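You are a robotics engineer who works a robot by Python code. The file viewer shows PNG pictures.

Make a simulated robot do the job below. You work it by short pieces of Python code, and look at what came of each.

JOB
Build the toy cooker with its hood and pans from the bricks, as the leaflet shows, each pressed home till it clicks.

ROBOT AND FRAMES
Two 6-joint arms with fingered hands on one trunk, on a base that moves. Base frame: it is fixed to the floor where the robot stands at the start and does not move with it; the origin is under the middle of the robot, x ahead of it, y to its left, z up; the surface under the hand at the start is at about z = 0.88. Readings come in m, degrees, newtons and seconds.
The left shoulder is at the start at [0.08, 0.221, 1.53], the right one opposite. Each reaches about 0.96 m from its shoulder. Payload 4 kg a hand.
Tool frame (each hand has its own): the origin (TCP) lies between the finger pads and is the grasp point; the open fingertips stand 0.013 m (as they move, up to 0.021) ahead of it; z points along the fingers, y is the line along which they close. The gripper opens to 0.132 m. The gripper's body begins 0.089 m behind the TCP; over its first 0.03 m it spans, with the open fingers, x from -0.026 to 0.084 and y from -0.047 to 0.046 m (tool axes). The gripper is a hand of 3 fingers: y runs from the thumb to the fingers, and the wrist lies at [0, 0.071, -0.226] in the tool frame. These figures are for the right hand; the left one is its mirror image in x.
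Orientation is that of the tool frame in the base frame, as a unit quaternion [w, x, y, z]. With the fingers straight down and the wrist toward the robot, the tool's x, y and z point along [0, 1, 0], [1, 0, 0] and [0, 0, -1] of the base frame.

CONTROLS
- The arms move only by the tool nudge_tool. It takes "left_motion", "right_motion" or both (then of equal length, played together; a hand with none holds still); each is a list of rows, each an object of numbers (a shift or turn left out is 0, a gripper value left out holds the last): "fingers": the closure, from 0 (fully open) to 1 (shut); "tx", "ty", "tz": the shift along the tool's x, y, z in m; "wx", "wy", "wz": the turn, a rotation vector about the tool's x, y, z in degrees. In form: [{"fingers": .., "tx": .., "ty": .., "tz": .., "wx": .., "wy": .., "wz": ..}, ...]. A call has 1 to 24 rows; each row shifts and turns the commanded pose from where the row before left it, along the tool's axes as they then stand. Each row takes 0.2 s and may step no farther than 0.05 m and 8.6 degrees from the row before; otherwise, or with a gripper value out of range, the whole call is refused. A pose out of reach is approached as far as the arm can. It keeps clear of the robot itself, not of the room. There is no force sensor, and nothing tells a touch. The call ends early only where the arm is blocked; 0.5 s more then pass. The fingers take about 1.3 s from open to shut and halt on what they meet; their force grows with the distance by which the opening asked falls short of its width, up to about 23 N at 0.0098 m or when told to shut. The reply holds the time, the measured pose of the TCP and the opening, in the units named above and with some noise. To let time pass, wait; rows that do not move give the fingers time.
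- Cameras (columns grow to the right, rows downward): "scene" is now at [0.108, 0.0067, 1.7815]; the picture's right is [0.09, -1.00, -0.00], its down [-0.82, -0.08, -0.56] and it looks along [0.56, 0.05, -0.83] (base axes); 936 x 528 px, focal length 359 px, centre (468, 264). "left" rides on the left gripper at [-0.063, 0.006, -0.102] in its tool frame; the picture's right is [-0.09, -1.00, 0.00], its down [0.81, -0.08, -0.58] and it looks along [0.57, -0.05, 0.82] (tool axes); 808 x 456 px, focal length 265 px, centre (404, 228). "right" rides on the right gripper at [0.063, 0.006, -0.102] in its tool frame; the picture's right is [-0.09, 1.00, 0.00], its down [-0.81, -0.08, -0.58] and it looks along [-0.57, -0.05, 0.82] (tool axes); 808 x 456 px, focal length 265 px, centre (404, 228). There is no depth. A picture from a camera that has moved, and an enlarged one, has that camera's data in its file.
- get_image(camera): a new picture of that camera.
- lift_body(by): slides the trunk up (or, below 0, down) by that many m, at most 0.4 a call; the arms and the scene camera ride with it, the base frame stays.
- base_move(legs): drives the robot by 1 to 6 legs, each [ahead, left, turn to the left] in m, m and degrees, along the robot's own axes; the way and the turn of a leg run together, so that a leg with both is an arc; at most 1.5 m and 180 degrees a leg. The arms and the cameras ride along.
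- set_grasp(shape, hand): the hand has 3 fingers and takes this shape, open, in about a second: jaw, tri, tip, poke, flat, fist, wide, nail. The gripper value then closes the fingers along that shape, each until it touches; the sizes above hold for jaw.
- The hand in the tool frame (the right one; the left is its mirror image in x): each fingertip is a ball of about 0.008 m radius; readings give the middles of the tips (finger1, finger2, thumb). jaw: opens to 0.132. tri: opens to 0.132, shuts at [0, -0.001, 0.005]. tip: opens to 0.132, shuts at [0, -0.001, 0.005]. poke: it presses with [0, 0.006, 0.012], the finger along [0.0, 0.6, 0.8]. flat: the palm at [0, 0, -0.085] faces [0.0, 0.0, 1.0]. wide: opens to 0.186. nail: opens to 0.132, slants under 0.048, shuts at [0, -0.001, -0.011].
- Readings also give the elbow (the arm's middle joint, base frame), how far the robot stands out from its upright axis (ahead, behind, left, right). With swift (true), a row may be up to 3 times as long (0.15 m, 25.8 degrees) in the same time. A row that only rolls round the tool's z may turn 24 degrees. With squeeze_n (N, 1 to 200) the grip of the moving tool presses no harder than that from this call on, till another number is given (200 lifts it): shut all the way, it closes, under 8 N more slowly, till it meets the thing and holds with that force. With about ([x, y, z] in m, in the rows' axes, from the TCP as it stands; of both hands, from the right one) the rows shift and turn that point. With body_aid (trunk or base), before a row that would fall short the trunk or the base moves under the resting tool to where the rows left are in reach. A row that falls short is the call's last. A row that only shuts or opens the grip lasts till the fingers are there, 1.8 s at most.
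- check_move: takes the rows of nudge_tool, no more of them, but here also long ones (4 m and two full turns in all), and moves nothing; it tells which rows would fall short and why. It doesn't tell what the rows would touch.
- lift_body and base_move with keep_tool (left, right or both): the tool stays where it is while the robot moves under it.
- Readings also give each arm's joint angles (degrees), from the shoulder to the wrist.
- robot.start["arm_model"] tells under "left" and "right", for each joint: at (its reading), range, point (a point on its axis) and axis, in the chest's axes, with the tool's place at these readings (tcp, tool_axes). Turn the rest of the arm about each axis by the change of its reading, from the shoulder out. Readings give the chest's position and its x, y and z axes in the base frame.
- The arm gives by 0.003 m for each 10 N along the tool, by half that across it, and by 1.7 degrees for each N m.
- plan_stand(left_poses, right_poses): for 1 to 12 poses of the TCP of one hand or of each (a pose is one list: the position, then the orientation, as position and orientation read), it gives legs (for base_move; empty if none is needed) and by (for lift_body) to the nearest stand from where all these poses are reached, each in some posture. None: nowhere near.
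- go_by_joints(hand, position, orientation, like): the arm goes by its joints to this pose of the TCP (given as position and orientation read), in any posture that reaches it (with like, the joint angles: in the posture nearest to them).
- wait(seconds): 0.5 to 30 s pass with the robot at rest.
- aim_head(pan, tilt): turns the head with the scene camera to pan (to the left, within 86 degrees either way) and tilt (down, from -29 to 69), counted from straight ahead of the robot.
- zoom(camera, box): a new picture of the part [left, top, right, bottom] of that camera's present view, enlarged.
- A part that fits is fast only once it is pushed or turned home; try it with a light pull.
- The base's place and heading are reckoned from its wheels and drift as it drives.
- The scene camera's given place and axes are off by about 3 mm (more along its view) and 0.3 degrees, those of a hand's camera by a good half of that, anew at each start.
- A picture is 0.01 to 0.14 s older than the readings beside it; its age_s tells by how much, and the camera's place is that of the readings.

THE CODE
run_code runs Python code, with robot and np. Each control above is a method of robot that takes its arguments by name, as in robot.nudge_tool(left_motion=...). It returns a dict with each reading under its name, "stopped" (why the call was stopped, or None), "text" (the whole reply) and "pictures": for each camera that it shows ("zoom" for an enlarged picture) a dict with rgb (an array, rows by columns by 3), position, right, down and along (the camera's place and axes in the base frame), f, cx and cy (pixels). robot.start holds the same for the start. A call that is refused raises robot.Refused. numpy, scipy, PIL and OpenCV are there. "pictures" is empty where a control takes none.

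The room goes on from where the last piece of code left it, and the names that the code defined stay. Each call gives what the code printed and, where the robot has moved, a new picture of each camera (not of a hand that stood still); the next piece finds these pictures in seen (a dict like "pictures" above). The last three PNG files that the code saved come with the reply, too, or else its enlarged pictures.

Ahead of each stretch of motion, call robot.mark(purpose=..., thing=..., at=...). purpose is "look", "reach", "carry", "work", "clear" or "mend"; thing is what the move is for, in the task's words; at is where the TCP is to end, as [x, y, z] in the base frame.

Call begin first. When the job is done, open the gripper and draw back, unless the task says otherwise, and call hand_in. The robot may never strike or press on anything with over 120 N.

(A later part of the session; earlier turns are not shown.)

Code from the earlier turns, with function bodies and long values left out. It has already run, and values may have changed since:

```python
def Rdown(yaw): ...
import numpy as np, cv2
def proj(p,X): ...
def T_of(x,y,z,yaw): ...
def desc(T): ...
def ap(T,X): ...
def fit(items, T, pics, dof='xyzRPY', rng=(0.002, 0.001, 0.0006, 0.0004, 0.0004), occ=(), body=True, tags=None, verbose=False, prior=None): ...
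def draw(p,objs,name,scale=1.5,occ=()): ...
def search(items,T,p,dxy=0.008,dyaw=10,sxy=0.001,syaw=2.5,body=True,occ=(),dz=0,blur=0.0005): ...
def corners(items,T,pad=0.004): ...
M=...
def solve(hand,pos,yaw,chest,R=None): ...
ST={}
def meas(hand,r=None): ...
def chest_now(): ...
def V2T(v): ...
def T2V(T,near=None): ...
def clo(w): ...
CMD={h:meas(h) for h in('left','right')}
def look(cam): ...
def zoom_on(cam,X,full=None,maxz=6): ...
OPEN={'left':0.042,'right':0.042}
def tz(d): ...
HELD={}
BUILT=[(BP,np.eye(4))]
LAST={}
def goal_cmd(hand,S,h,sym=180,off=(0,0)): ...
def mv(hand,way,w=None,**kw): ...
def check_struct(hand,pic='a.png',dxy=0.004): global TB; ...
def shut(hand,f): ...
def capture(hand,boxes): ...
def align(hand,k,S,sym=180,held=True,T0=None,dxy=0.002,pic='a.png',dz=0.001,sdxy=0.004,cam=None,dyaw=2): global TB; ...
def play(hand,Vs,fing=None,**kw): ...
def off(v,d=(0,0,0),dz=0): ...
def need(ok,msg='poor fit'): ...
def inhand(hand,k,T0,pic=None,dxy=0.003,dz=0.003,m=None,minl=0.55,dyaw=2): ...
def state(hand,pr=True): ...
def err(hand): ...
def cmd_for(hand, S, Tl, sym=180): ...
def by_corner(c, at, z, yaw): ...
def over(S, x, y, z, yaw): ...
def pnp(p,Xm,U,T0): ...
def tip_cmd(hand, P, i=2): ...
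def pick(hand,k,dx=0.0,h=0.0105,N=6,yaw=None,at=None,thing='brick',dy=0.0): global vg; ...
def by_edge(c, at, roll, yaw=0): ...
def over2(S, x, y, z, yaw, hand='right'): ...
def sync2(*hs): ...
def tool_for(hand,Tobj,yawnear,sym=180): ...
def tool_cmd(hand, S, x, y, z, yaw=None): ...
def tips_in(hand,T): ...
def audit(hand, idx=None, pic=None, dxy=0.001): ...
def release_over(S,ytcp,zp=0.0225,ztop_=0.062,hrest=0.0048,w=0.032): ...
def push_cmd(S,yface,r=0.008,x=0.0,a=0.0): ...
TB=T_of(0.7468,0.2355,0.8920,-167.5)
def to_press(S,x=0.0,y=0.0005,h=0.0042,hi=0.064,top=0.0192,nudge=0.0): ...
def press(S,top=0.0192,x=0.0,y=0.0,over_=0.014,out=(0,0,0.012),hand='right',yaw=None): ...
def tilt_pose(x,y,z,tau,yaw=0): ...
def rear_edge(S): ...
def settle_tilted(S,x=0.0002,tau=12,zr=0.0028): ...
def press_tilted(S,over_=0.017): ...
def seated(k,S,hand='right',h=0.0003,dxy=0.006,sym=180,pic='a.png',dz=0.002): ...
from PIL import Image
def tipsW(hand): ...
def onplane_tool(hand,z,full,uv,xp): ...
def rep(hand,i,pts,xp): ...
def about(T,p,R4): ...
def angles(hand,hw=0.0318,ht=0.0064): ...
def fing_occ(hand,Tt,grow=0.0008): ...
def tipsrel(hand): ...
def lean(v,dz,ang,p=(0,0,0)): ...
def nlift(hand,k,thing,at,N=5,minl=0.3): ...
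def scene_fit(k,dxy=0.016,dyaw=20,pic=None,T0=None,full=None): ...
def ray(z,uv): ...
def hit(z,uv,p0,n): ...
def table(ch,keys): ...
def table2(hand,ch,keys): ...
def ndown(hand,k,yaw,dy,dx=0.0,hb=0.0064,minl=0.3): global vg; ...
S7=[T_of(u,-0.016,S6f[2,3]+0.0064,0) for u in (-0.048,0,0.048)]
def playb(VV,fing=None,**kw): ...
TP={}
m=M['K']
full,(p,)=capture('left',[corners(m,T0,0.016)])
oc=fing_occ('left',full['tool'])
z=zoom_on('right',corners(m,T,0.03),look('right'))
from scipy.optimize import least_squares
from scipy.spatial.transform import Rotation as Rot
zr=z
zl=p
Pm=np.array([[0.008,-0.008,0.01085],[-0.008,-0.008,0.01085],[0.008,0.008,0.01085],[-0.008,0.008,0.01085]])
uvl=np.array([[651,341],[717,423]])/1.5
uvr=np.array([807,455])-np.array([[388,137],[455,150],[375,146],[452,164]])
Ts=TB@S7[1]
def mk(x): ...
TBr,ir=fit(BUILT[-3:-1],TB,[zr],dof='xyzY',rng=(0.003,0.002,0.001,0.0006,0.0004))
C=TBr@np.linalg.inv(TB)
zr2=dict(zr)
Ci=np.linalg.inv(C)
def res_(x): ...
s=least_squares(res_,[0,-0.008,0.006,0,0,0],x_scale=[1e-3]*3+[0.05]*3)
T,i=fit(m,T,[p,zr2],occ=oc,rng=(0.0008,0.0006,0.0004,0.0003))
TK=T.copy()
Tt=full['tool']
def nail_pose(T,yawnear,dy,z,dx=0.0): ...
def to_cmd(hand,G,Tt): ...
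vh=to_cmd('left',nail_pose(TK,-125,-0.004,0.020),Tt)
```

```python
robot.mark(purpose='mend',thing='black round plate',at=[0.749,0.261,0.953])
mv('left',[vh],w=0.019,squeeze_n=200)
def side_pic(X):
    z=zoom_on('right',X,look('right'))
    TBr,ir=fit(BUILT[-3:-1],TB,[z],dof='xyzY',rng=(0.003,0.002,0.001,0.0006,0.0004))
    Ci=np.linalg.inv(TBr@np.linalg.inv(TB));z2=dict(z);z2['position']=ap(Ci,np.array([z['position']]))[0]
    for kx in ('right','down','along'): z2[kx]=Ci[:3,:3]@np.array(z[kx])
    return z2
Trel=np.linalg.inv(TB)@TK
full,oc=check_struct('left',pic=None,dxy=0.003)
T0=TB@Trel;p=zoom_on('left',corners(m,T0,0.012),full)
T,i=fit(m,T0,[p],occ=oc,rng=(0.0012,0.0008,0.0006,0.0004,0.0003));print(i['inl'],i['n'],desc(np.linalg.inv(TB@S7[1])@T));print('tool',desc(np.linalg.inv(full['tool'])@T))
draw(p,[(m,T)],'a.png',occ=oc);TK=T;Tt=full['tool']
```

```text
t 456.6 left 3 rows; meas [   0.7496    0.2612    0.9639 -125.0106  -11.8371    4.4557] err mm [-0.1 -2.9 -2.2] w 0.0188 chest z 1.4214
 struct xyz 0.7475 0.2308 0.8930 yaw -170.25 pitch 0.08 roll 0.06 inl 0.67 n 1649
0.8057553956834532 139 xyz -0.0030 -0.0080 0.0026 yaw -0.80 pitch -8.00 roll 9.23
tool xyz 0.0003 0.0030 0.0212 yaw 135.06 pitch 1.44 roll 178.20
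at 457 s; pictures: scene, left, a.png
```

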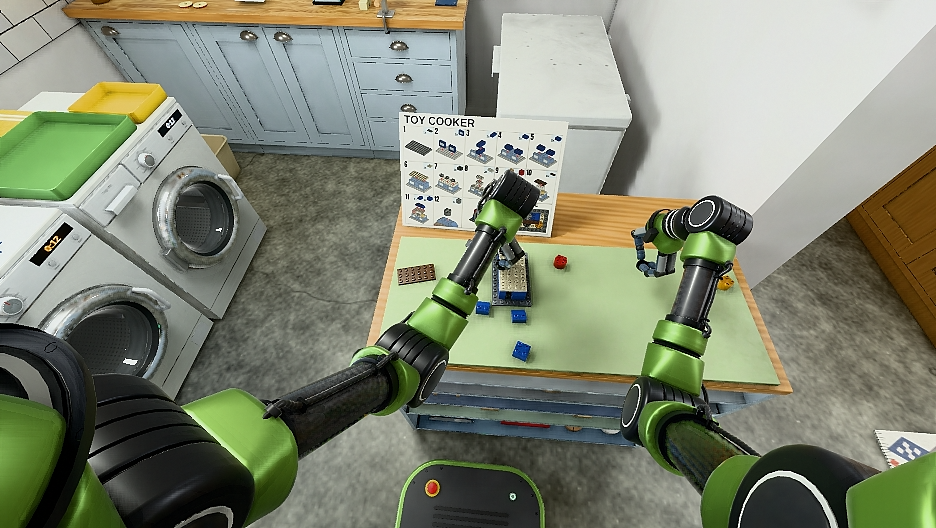

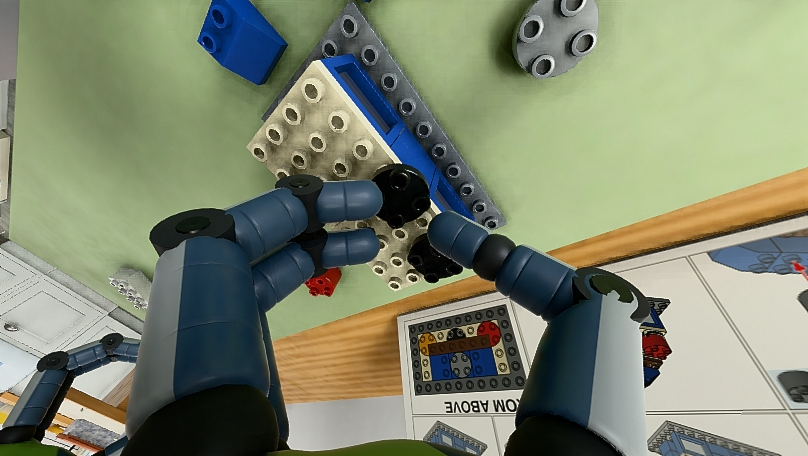

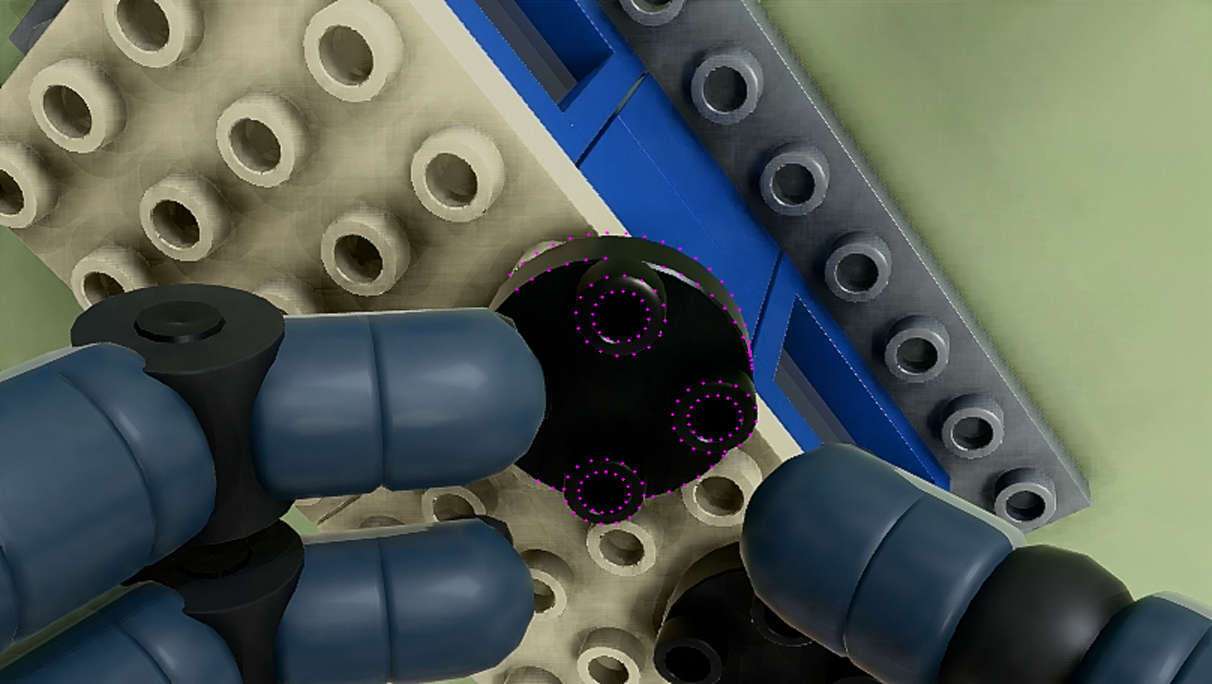

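```python
G=nail_pose(TK,-125,-0.004,0.0068)
Vs=[to_cmd('left',G@tz(-d),Tt) for d in (0.007,0.002,0)]
play('left',Vs);vg=Vs[-1]
def kfit(hand,T0,pic='a.png',m=M['K']):
    full,(p,)=capture(hand,[corners(m,T0,0.012)]);oc=fing_occ(hand,full['tool'])
    T,s_=search(m,T0,p,dxy=0.002,dyaw=2,sxy=0.0005,syaw=2,occ=oc,dz=0.0015)
    T,i=fit(m,T,[p],occ=oc,rng=(0.0008,0.0006,0.0004,0.0003));H=np.linalg.inv(full['tool'])@T
    LAST.update(T=T,Tt=full['tool'],full=full,p=p,oc=oc);HELD[hand]=H
    print(' tool',desc(H),'inl %.2f n %d'%(i['inl'],i['n']),'| slot',desc(np.linalg.inv(TB@S7[1])@T));draw(p,[(m,T)],pic,occ=oc);tipsrel(hand);return T
TK=kfit('left',TK)
```

```text
t 457.8 err mm [ 1.4 -2.6  0.1] w 0.0188 None
Traceback (most recent call last):
  File "code277", line 10, in <module>
    TK=kfit('left',TK)
  File "code277", line 5, in kfit
    full,(p,)=capture(hand,[corners(m,T0,0.012)]);oc=fing_occ(hand,full['tool'])
                            ~~~~~~~^^^^^^^^^^^^
IndexError: only integers, slices (`:`), ellipsis (`...`), numpy.newaxis (`None`) and integer or boolean arrays are valid indices
at 458 s; pictures: scene, left
```

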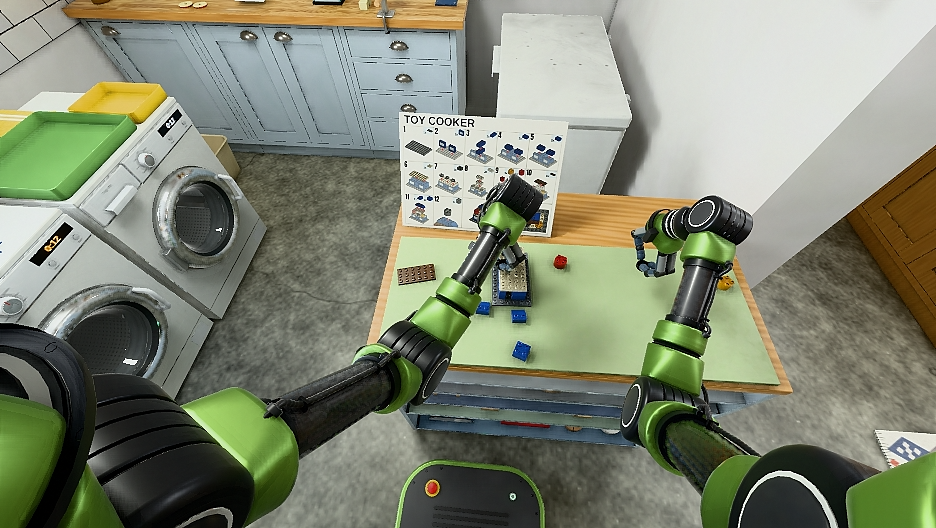

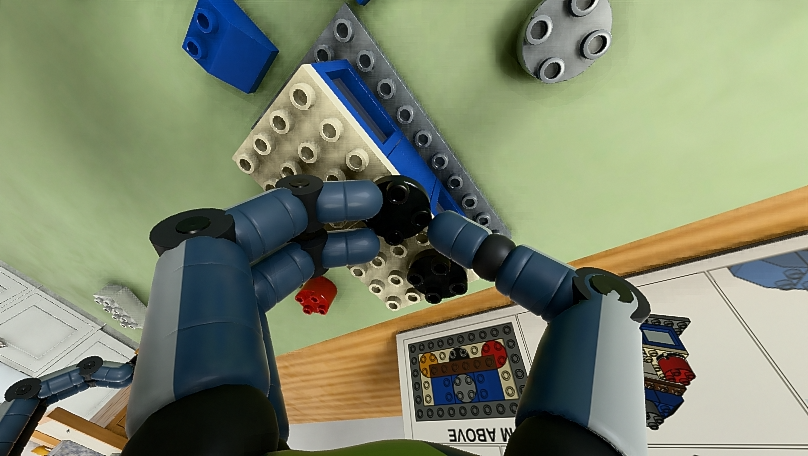

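```python
import re,traceback
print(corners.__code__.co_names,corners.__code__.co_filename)
for nm in ['src','src2','src3','src4','src5','src6']:
    s_=globals()[nm]
    if isinstance(s_,str):
        for mm in re.finditer(r'(?m)^.*\bG\b.*$',s_): print(nm,mm.group(0)[:260])
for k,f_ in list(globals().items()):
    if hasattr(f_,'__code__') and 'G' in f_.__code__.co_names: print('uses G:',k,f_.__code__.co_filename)
```

```text
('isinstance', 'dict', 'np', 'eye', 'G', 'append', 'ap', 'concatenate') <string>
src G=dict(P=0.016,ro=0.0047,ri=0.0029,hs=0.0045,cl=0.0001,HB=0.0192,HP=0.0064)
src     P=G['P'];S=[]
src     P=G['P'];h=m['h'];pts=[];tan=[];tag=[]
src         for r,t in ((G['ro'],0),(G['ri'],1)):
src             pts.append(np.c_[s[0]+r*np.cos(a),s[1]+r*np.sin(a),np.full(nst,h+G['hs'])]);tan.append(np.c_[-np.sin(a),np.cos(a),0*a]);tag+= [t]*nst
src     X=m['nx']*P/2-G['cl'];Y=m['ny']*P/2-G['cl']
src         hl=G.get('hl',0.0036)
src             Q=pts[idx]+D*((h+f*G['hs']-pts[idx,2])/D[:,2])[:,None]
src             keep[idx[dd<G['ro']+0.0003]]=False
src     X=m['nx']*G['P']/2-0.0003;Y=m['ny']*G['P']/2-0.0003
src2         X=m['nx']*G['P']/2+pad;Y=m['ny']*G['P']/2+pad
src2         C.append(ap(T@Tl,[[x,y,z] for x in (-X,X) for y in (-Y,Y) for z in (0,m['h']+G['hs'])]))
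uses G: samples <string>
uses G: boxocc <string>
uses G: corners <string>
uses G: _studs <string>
at 458 s; pictures: none, as the robot has not moved
```

```python
import gc,types,dis as _dis
found=[o for o in gc.get_objects() if isinstance(o,dict) and 'ro' in o and 'hs' in o];print(found)
used={}
def gl(code):
    for ins in _dis.get_instructions(code):
        if ins.opname=='LOAD_GLOBAL': yield ins.argval
    for c_ in code.co_consts:
        if isinstance(c_,types.CodeType): yield from gl(c_)
for k,f_ in list(globals().items()):
    if isinstance(f_,types.FunctionType) and f_.__globals__ is globals():
        for nme in set(gl(f_.__code__)):
            if nme in globals() and not isinstance(globals()[nme],(types.FunctionType,types.ModuleType,type)): used.setdefault(nme,[]).append(k)
for k,v_ in used.items(): print(k,type(globals()[k]).__name__,v_[:6])
import linecache
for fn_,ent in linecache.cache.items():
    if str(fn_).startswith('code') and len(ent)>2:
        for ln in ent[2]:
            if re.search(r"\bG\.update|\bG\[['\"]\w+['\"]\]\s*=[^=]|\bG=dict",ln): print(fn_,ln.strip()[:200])
```

```text
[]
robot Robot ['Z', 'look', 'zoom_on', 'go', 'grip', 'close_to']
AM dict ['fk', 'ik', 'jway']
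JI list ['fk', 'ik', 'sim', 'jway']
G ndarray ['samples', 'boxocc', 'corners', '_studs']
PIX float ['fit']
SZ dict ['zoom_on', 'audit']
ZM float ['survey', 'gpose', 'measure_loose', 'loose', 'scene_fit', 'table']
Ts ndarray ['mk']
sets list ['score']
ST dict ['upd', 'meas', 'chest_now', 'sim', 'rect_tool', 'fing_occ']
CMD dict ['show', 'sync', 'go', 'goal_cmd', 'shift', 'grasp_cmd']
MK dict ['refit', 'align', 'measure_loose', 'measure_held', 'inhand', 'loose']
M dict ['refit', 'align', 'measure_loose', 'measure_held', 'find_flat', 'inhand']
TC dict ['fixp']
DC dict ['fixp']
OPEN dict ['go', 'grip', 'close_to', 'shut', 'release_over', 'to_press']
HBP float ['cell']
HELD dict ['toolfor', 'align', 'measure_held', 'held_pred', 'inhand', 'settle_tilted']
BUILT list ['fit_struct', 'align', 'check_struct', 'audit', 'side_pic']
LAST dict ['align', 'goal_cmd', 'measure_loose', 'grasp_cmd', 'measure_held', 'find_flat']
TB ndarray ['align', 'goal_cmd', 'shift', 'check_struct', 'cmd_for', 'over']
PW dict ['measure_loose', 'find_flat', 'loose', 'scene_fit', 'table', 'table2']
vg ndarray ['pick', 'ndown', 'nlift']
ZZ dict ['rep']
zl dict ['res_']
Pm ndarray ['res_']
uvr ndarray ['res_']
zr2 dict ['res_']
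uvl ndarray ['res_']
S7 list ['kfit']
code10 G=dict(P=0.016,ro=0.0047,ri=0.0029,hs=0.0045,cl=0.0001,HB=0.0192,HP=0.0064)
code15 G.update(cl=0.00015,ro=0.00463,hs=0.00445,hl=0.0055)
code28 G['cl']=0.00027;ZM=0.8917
at 458 s; pictures: none, as the robot has not moved
```

```python
G=dict(P=0.016,ro=0.00463,ri=0.0029,hs=0.00445,cl=0.00027,HB=0.0192,HP=0.0064,hl=0.0055)
TK=kfit('left',TK)
```

```text
tool xyz 0.0011 0.0037 0.0082 yaw 135.07 pitch -0.06 roll -179.04 inl 0.79 n 130 | slot xyz -0.0050 -0.0071 0.0008 yaw -0.92 pitch -7.79 roll 10.31
   tips from part origin, tool axes, height mm [[-13.1, 12.6, 18.9], [10.7, 13.3, 18.3], [-0.7, -22.5, 20.6]]
at 458 s; pictures: a.png
```

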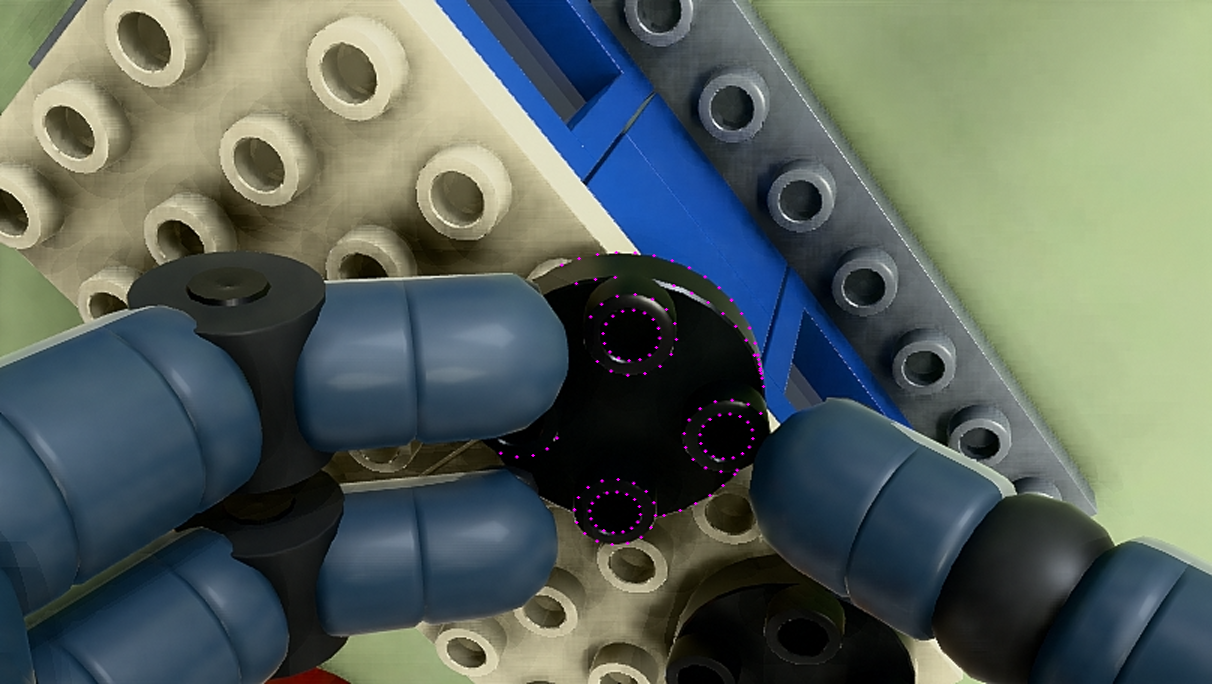

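```python
full,oc=check_struct('left',pic=None,dxy=0.003)
print('now',desc(np.linalg.inv(TB@S7[1])@TK))
for xyz in ([-0.003,-0.008,0.0026],[-0.0032,-0.0081,0.0037]):
    T_=TB@S7[1]@T_of(*xyz,0);print(xyz,(ap(np.linalg.inv(full['tool']),T_[None,:3,3])*1000).round(1))
```

```text
struct xyz 0.7491 0.2306 0.8920 yaw -170.28 pitch 0.11 roll 0.14 inl 0.65 n 1581
now xyz -0.0034 -0.0075 0.0018 yaw -0.89 pitch -7.82 roll 10.23
[-0.003, -0.008, 0.0026] [[0.4 3.8 7.3]]
[-0.0032, -0.0081, 0.0037] [[0.5 3.8 6.2]]
at 458 s; pictures: 1533_zoom.png
```

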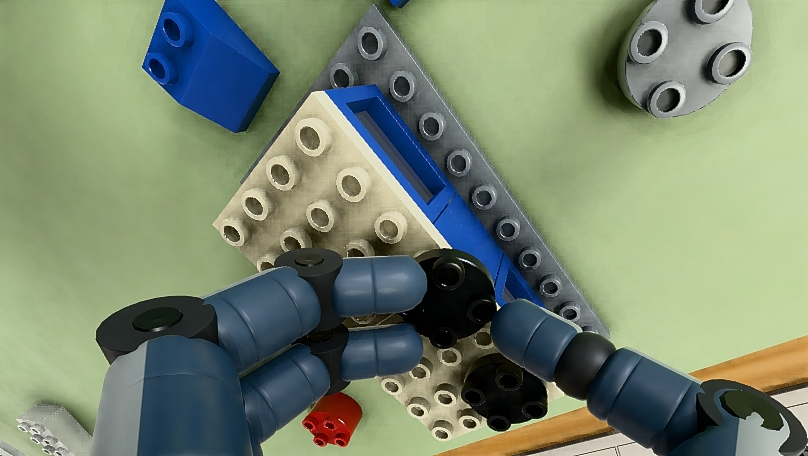

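```python
vg=off(vg,CMD['left'][:3,:3]@np.array([0.0007,-0.0003,0.0016]))
play('left',[vg])
TK=kfit('left',TK)
```

```text
t 458.6 err mm [-0.4 -1.8 -0.3] w 0.0188 None
 tool xyz 0.0000 0.0044 0.0066 yaw 135.39 pitch 0.14 roll -179.11 inl 0.78 n 127 | slot xyz -0.0023 -0.0085 0.0029 yaw -1.28 pitch -8.03 roll 10.18
   tips from part origin, tool axes, height mm [[-12.0, 11.9, 17.3], [11.8, 12.6, 16.7], [0.4, -23.2, 19.0]]
at 459 s; pictures: scene, a.png
```

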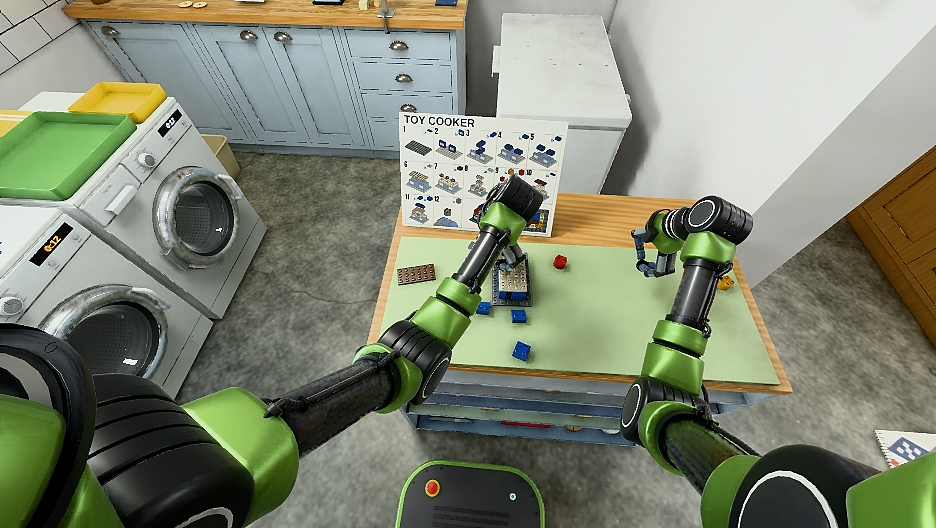

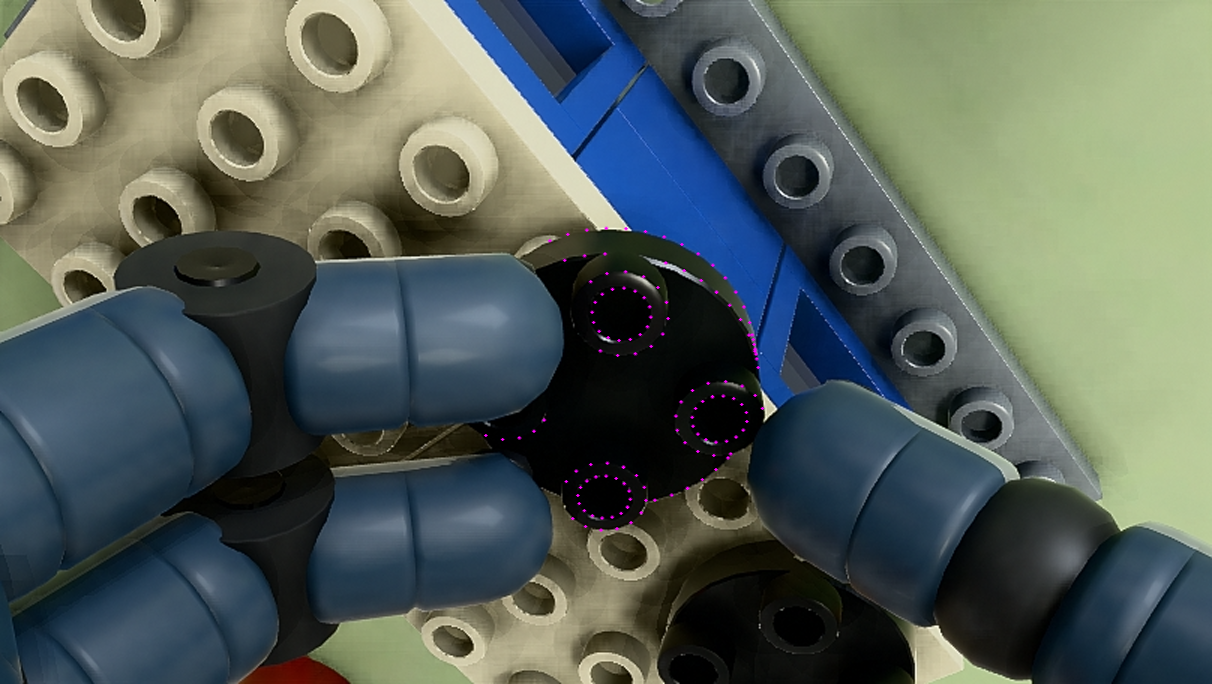

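```python
shut('left',5)
TK=kfit('left',TK)
```

```text
t 459.6 w 0.0116 tips [[-0.0121, 0.0137, -0.0103], [0.012, 0.014, -0.0113], [0.0002, -0.0144, -0.0118]] gap 0.0112 None
 tool xyz 0.0010 0.0043 0.0076 yaw 135.96 pitch 0.03 roll -175.03 inl 0.81 n 89 | slot xyz -0.0028 -0.0073 0.0025 yaw -1.82 pitch -7.76 roll 14.26
   tips from part origin, tool axes, height mm [[-13.1, 9.4, 17.9], [11.0, 9.7, 18.9], [-0.8, -18.7, 19.4]]
at 460 s; pictures: scene, left, a.png
```

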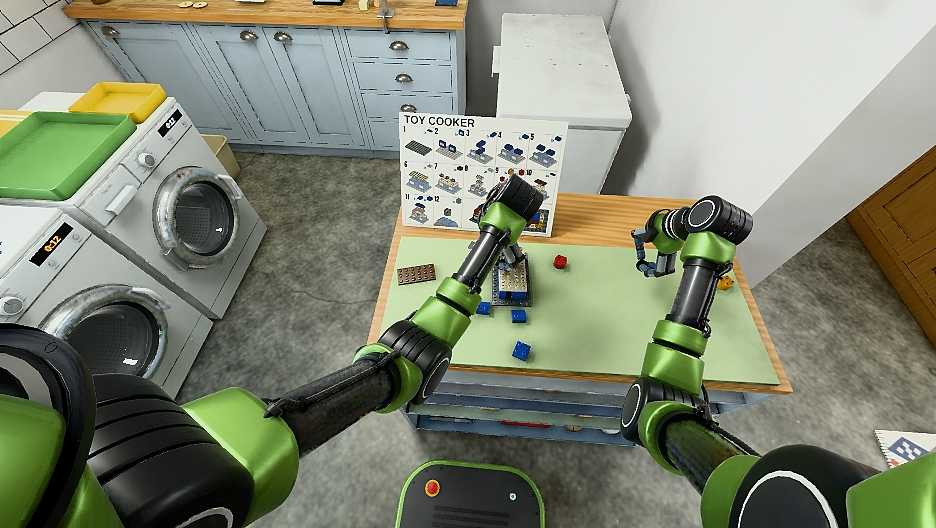

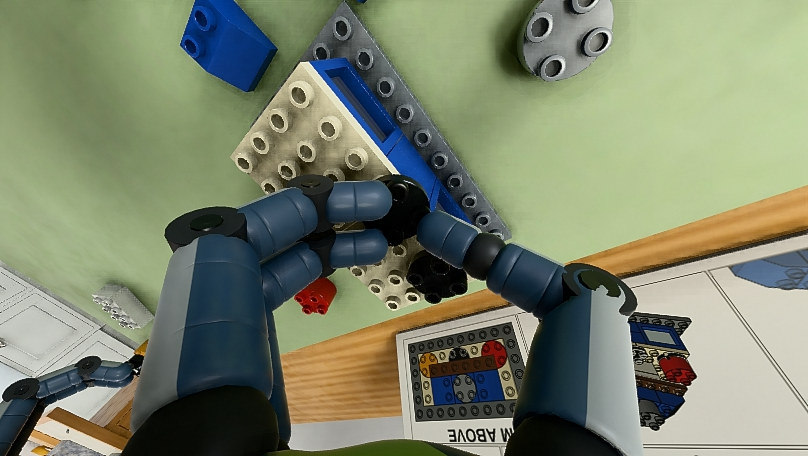

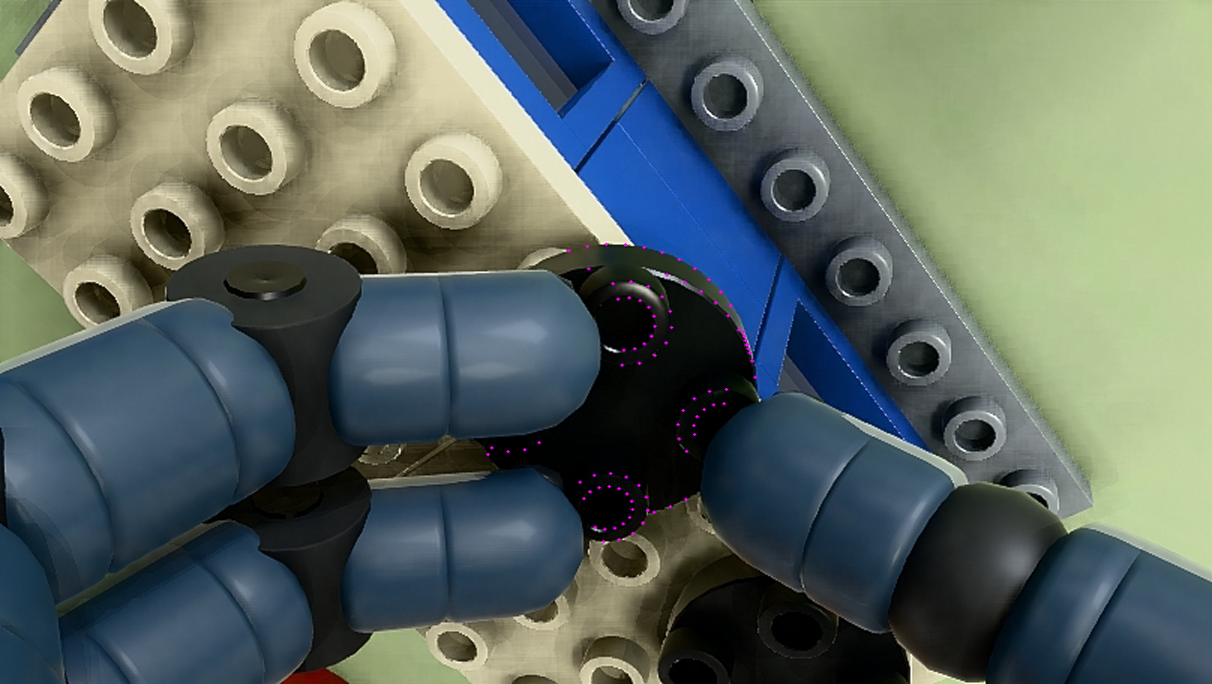

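```python
robot.mark(purpose='carry',thing='black round plate',at=[0.747,0.249,0.953])
g=goal_cmd('left',S7[1],0.006,sym=90)
v0=T2V(CMD['left'],-125);w1=off(v0,dz=0.005);w1[3:]=v0[3:]*0.75+g[3:]*0.25;w2=off(v0*0.4+g*0.6,dz=0.004)
play('left',[w1,w2,off(g,dz=0.002),g])
align('left','K2',S7[1],sym=90,dxy=0.002,sdxy=0.002);err('left');print(desc(HELD['left']))
```

```text
t 460.9 err mm [-1.2 -2.4 -0.1] w 0.0107 None
 in-hand change [ 0.07 -0.51  0.05 -0.2  -1.8  -0.13]
 struct xyz 0.7490 0.2297 0.8922 yaw -170.29 pitch 0.17 roll 0.09 inl 0.76 n 2779 | part inl 0.75 n 83
 part vs slot: mm [ 0.05 -0.57  5.37] deg [-0.2  -1.9  -0.16] | tool [   0.7479    0.249     0.9558 -124.3558    4.8324    0.7243]
   settled err mm [-0.  -2.7  0.1]
xyz 0.0005 0.0040 0.0076 yaw 136.24 pitch 1.81 roll -175.23
at 461 s; pictures: scene, left, a.png
```

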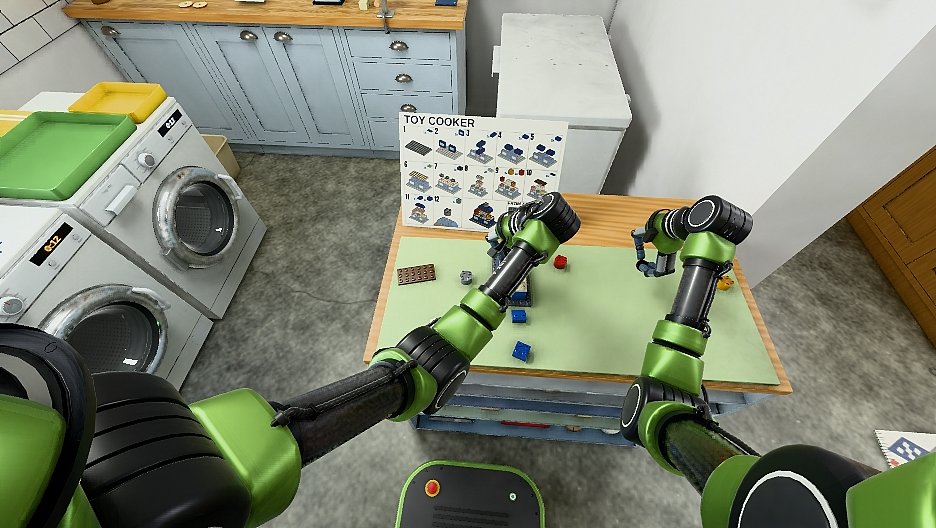

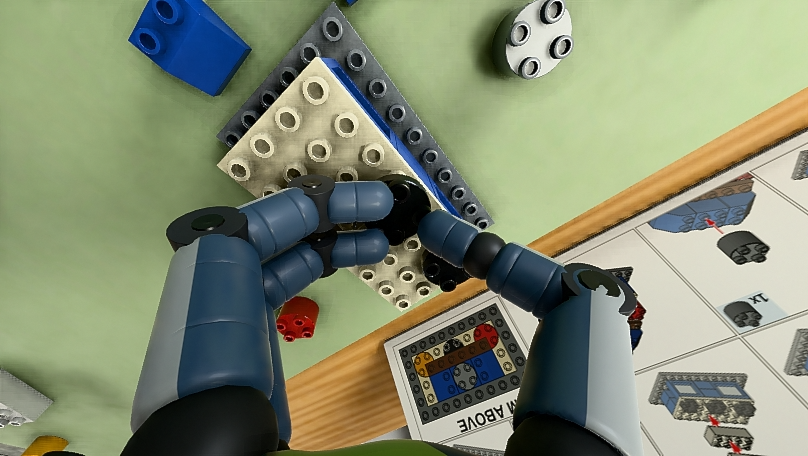

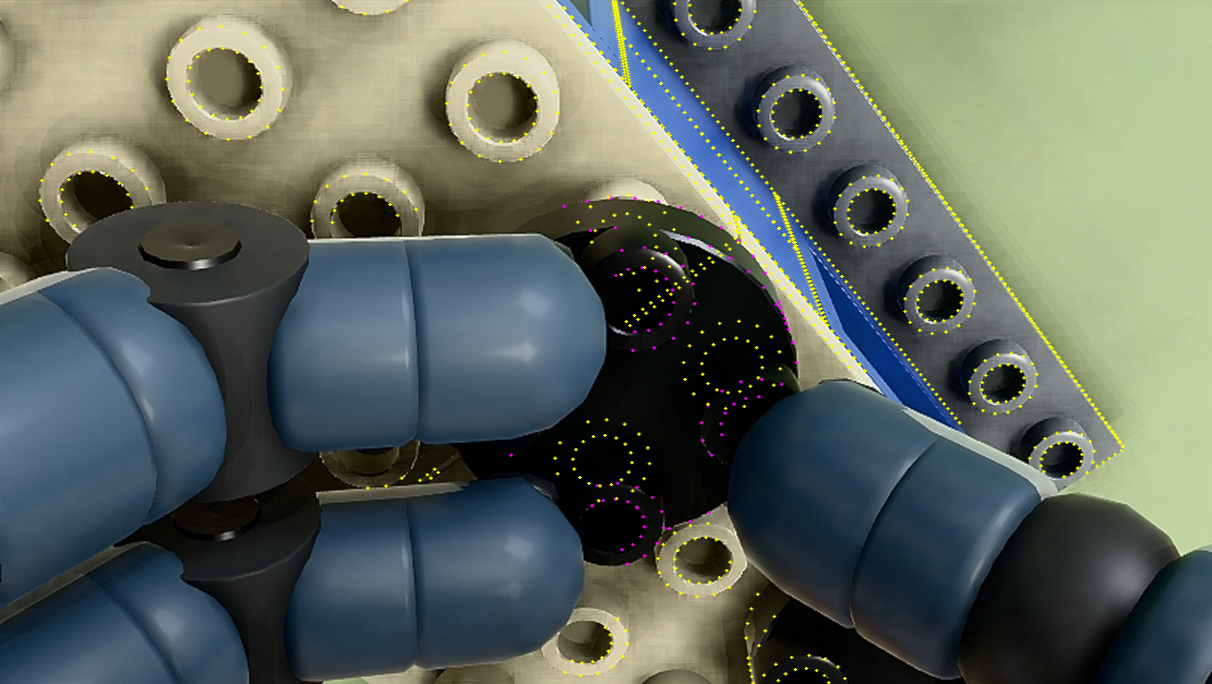

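```python
robot.mark(purpose='work',thing='black round plate',at=[0.748,0.248,0.949])
g=goal_cmd('left',S7[1],0.0034,sym=90,off=(-0.0002,0.0003))
play('left',[off(g,dz=0.0008),off(g,dz=-0.001),off(g,dz=-0.003)])
align('left','K2',S7[1],sym=90,dxy=0.001,sdxy=0.002,dz=0.002);err('left');tipsrel('left')
z2=side_pic(corners(m,TB@S7[1],0.03));Image.fromarray(z2['rgb'][::-1,::-1].copy()).save('b.png')
```

```text
t 461.9 err mm [-1.4 -1.1  1.5] w 0.0115 None
 in-hand change [-0.24 -0.13 -0.19 -0.52 -0.26  0.05]
 struct xyz 0.7493 0.2309 0.8931 yaw -170.19 pitch 0.12 roll -0.01 inl 0.77 n 2830 | part inl 0.77 n 82
 part vs slot: mm [-1.04  0.51  1.73] deg [-0.34 -0.14  0.23] | tool [   0.749     0.2491    0.9533 -123.8425    4.8851   -1.2243]
   settled err mm [ 0.9 -1.8  2.5]
   tips from part origin, tool axes, height mm [[-12.4, 9.3, 18.7], [11.5, 8.4, 18.6], [0.1, -18.4, 19.5]]
at 462 s; pictures: scene, left, a.png, b.png
```

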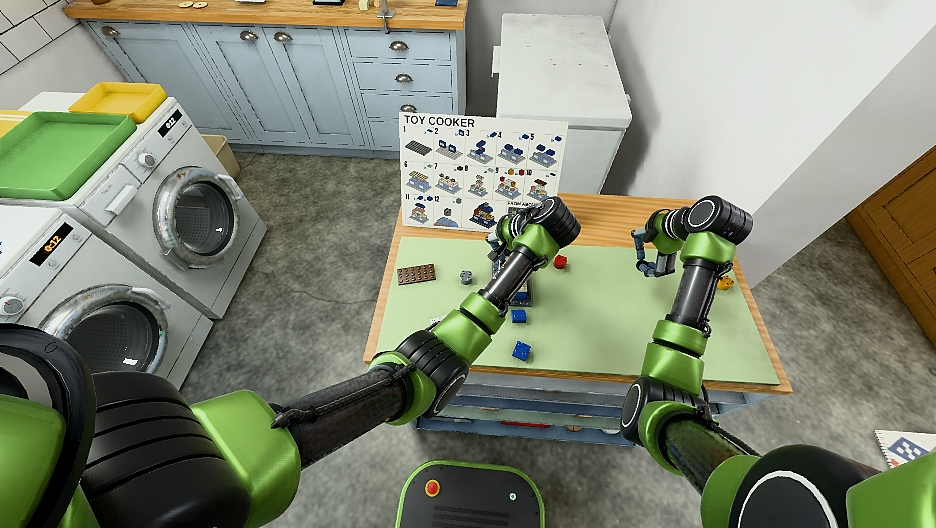

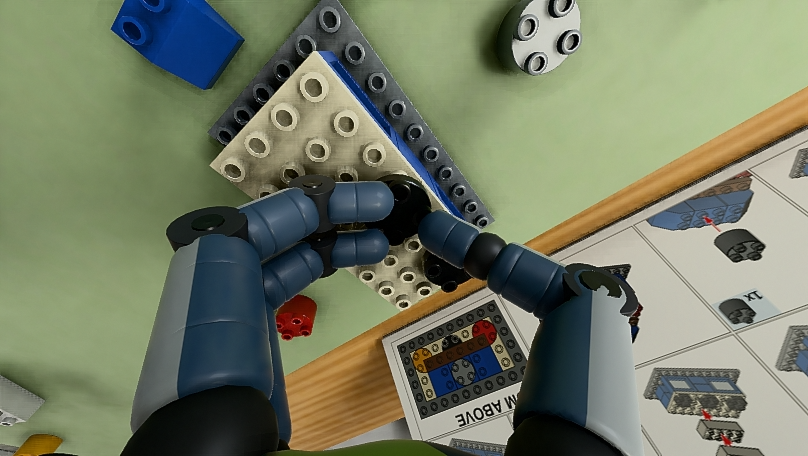

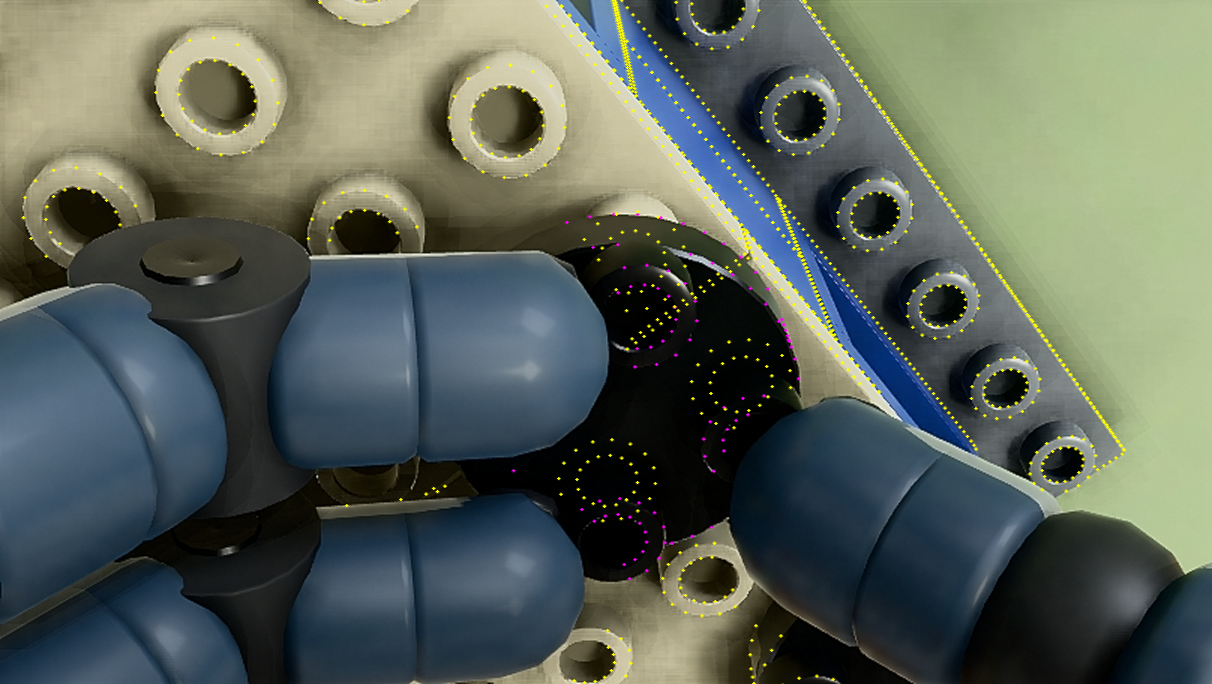

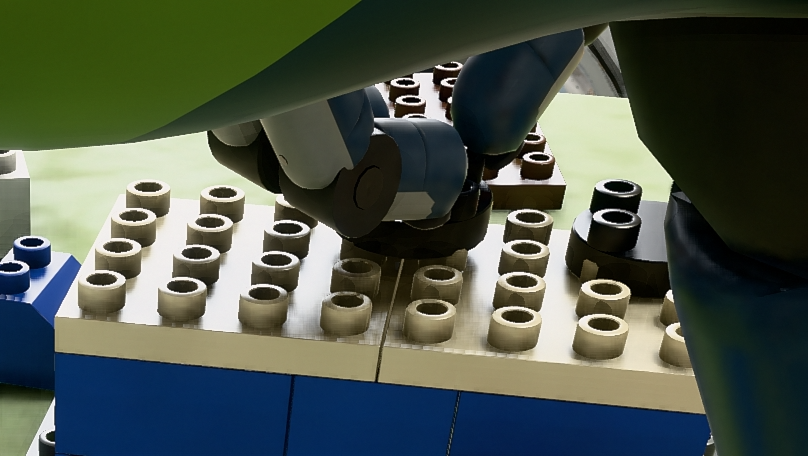

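```python
def lv(g,f,dz,ang):
    v=g.copy();v[4:]*=(1-f);return lean(v,dz,ang,p=(0,0,0.002))
play('left',[lv(g,0.3,-0.006,-0.3),lv(g,0.7,-0.011,-0.7),lv(g,1,-0.015,-1.0),lv(g,1,-0.015,-1.0)])
align('left','K2',S7[1],sym=90,dxy=0.002,sdxy=0.003,dz=0.003);err('left');tipsrel('left')
z2=side_pic(corners(m,TB@S7[1],0.03));Image.fromarray(z2['rgb'][::-1,::-1].copy()).save('b.png')
```

```text
t 463.1 err mm [ 0.7 -2.4  8.8] w 0.0145 None
 in-hand change [ 0.74  0.04  2.   -2.41  1.12 -0.45]
 struct xyz 0.7500 0.2301 0.8920 yaw -170.11 pitch 0.22 roll 0.12 inl 0.74 n 2753 | part inl 0.80 n 84
 part vs slot: mm [-0.51  0.61 -0.56] deg [ 2.33 -1.16 -0.46] | tool [   0.7499    0.2489    0.9475 -123.9781   -0.5818   -0.1022]
   settled err mm [ 1.8 -2.   8.7]
   tips from part origin, tool axes, height mm [[-12.3, 10.0, 18.0], [12.5, 9.5, 17.2], [0.3, -18.9, 19.8]]
at 463 s; pictures: scene, left, a.png, b.png
```

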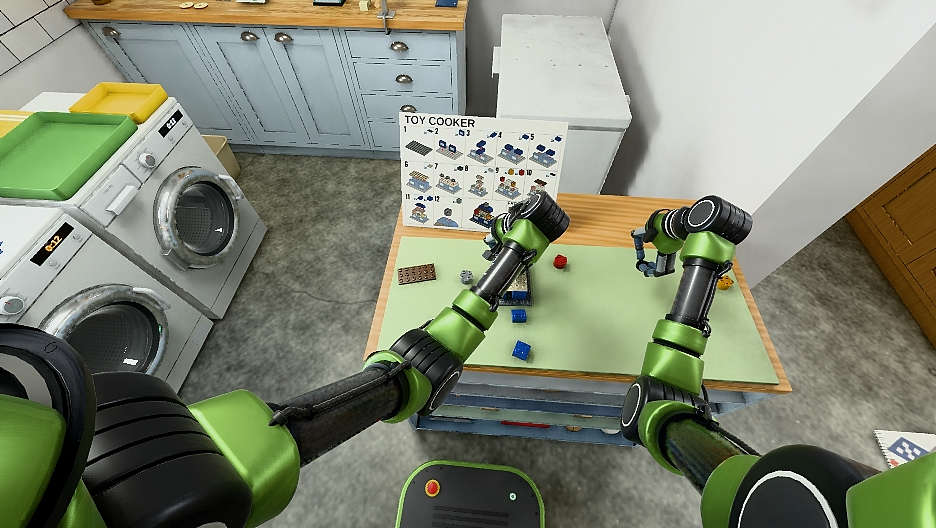

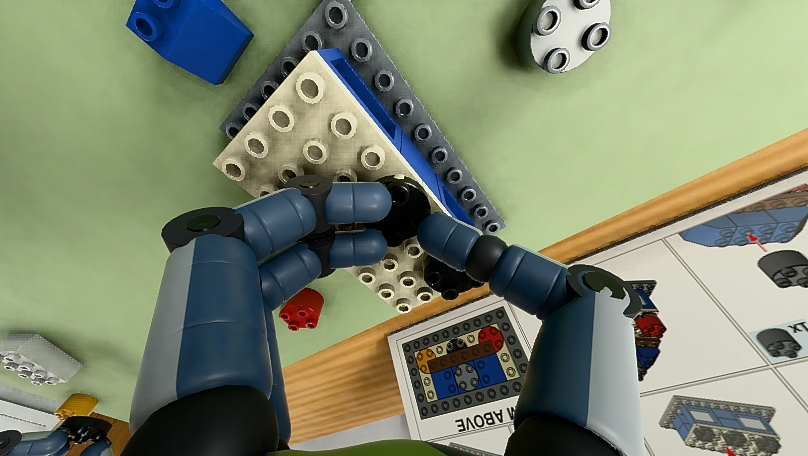

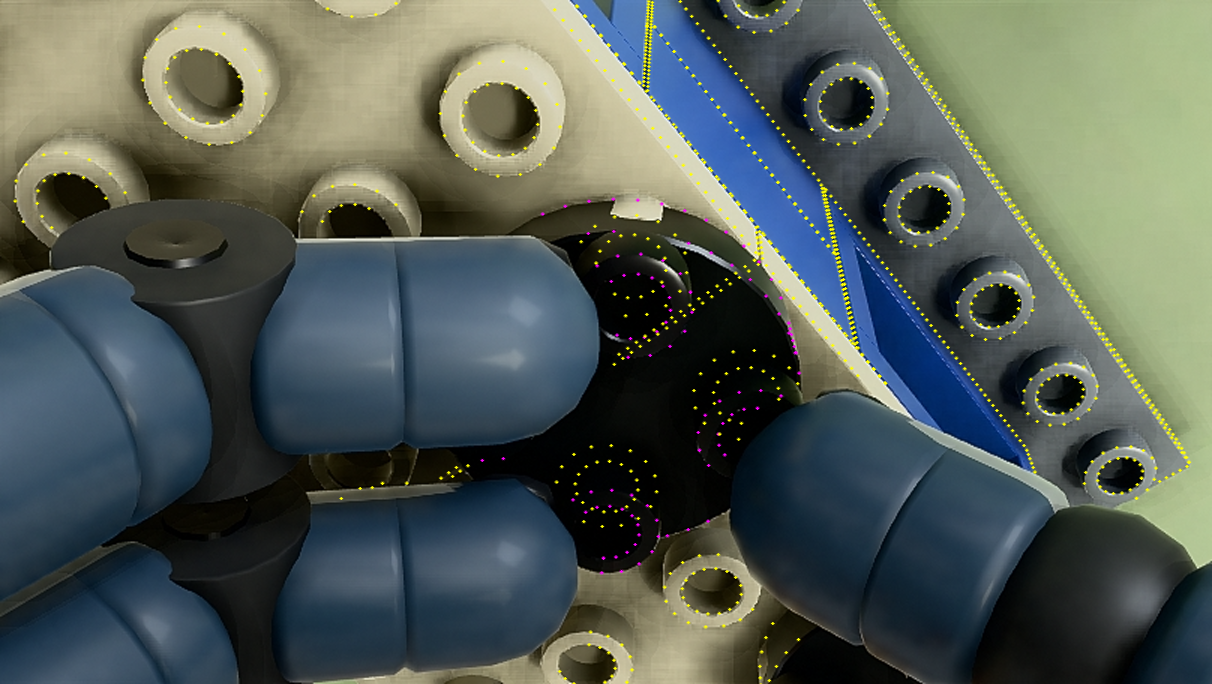

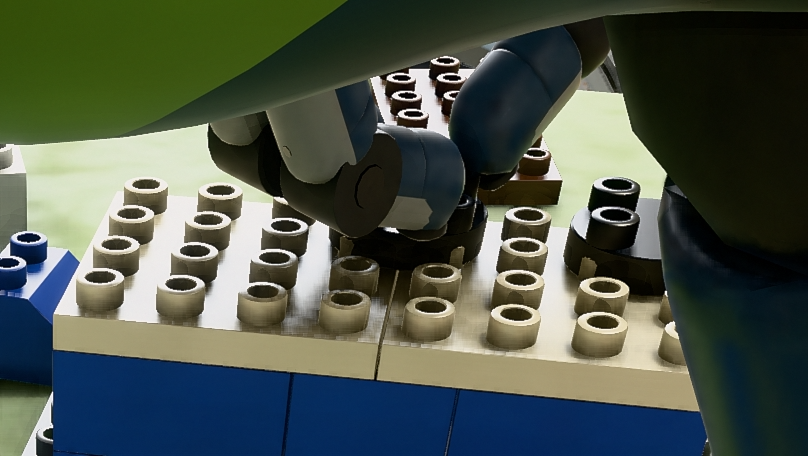

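```python
play('left',[lv(g,1,-0.017,1.5),lv(g,1,-0.017,1.5),lv(g,1,-0.010,0.3)])
robot.mark(purpose='clear',thing='black round plate',at=[0.748,0.248,0.972])
play('left',[lv(g,1,-0.005,0),lv(g,1,-0.003,0),lv(g,1,0.004,0),lv(g,1,0.018,0)],fing=[clo(0.019),None,None,None]);OPEN['left']=0.019
seated('K2',S7[1],hand='left',sym=90);err('left')
z2=side_pic(corners(m,TB@S7[1],0.03));Image.fromarray(z2['rgb'][::-1,::-1].copy()).save('b.png')
```

```text
t 464.2 err mm [ 0.6 -2.3  4.3] w 0.0133 None
 t 465.5 err mm [-1.4 -2.7 -0.5] w 0.019 None
 struct xyz 0.7488 0.2291 0.8925 yaw -169.98 pitch 0.11 roll 0.07 inl 0.70 n 1793
 struct xyz 0.7488 0.2291 0.8925 yaw -170.00 pitch 0.11 roll 0.08 inl 0.76 n 2972 | part inl 0.85 n 140
 part vs slot: mm [-0.26  0.25 -0.51] deg [0.15 0.02 0.14] | tool [   0.7474    0.2478    0.9716 -123.9508    0.2365   -0.0888]
   settled err mm [-0.7 -3.1 -0.3]
at 466 s; pictures: scene, left, a.png, b.png
```

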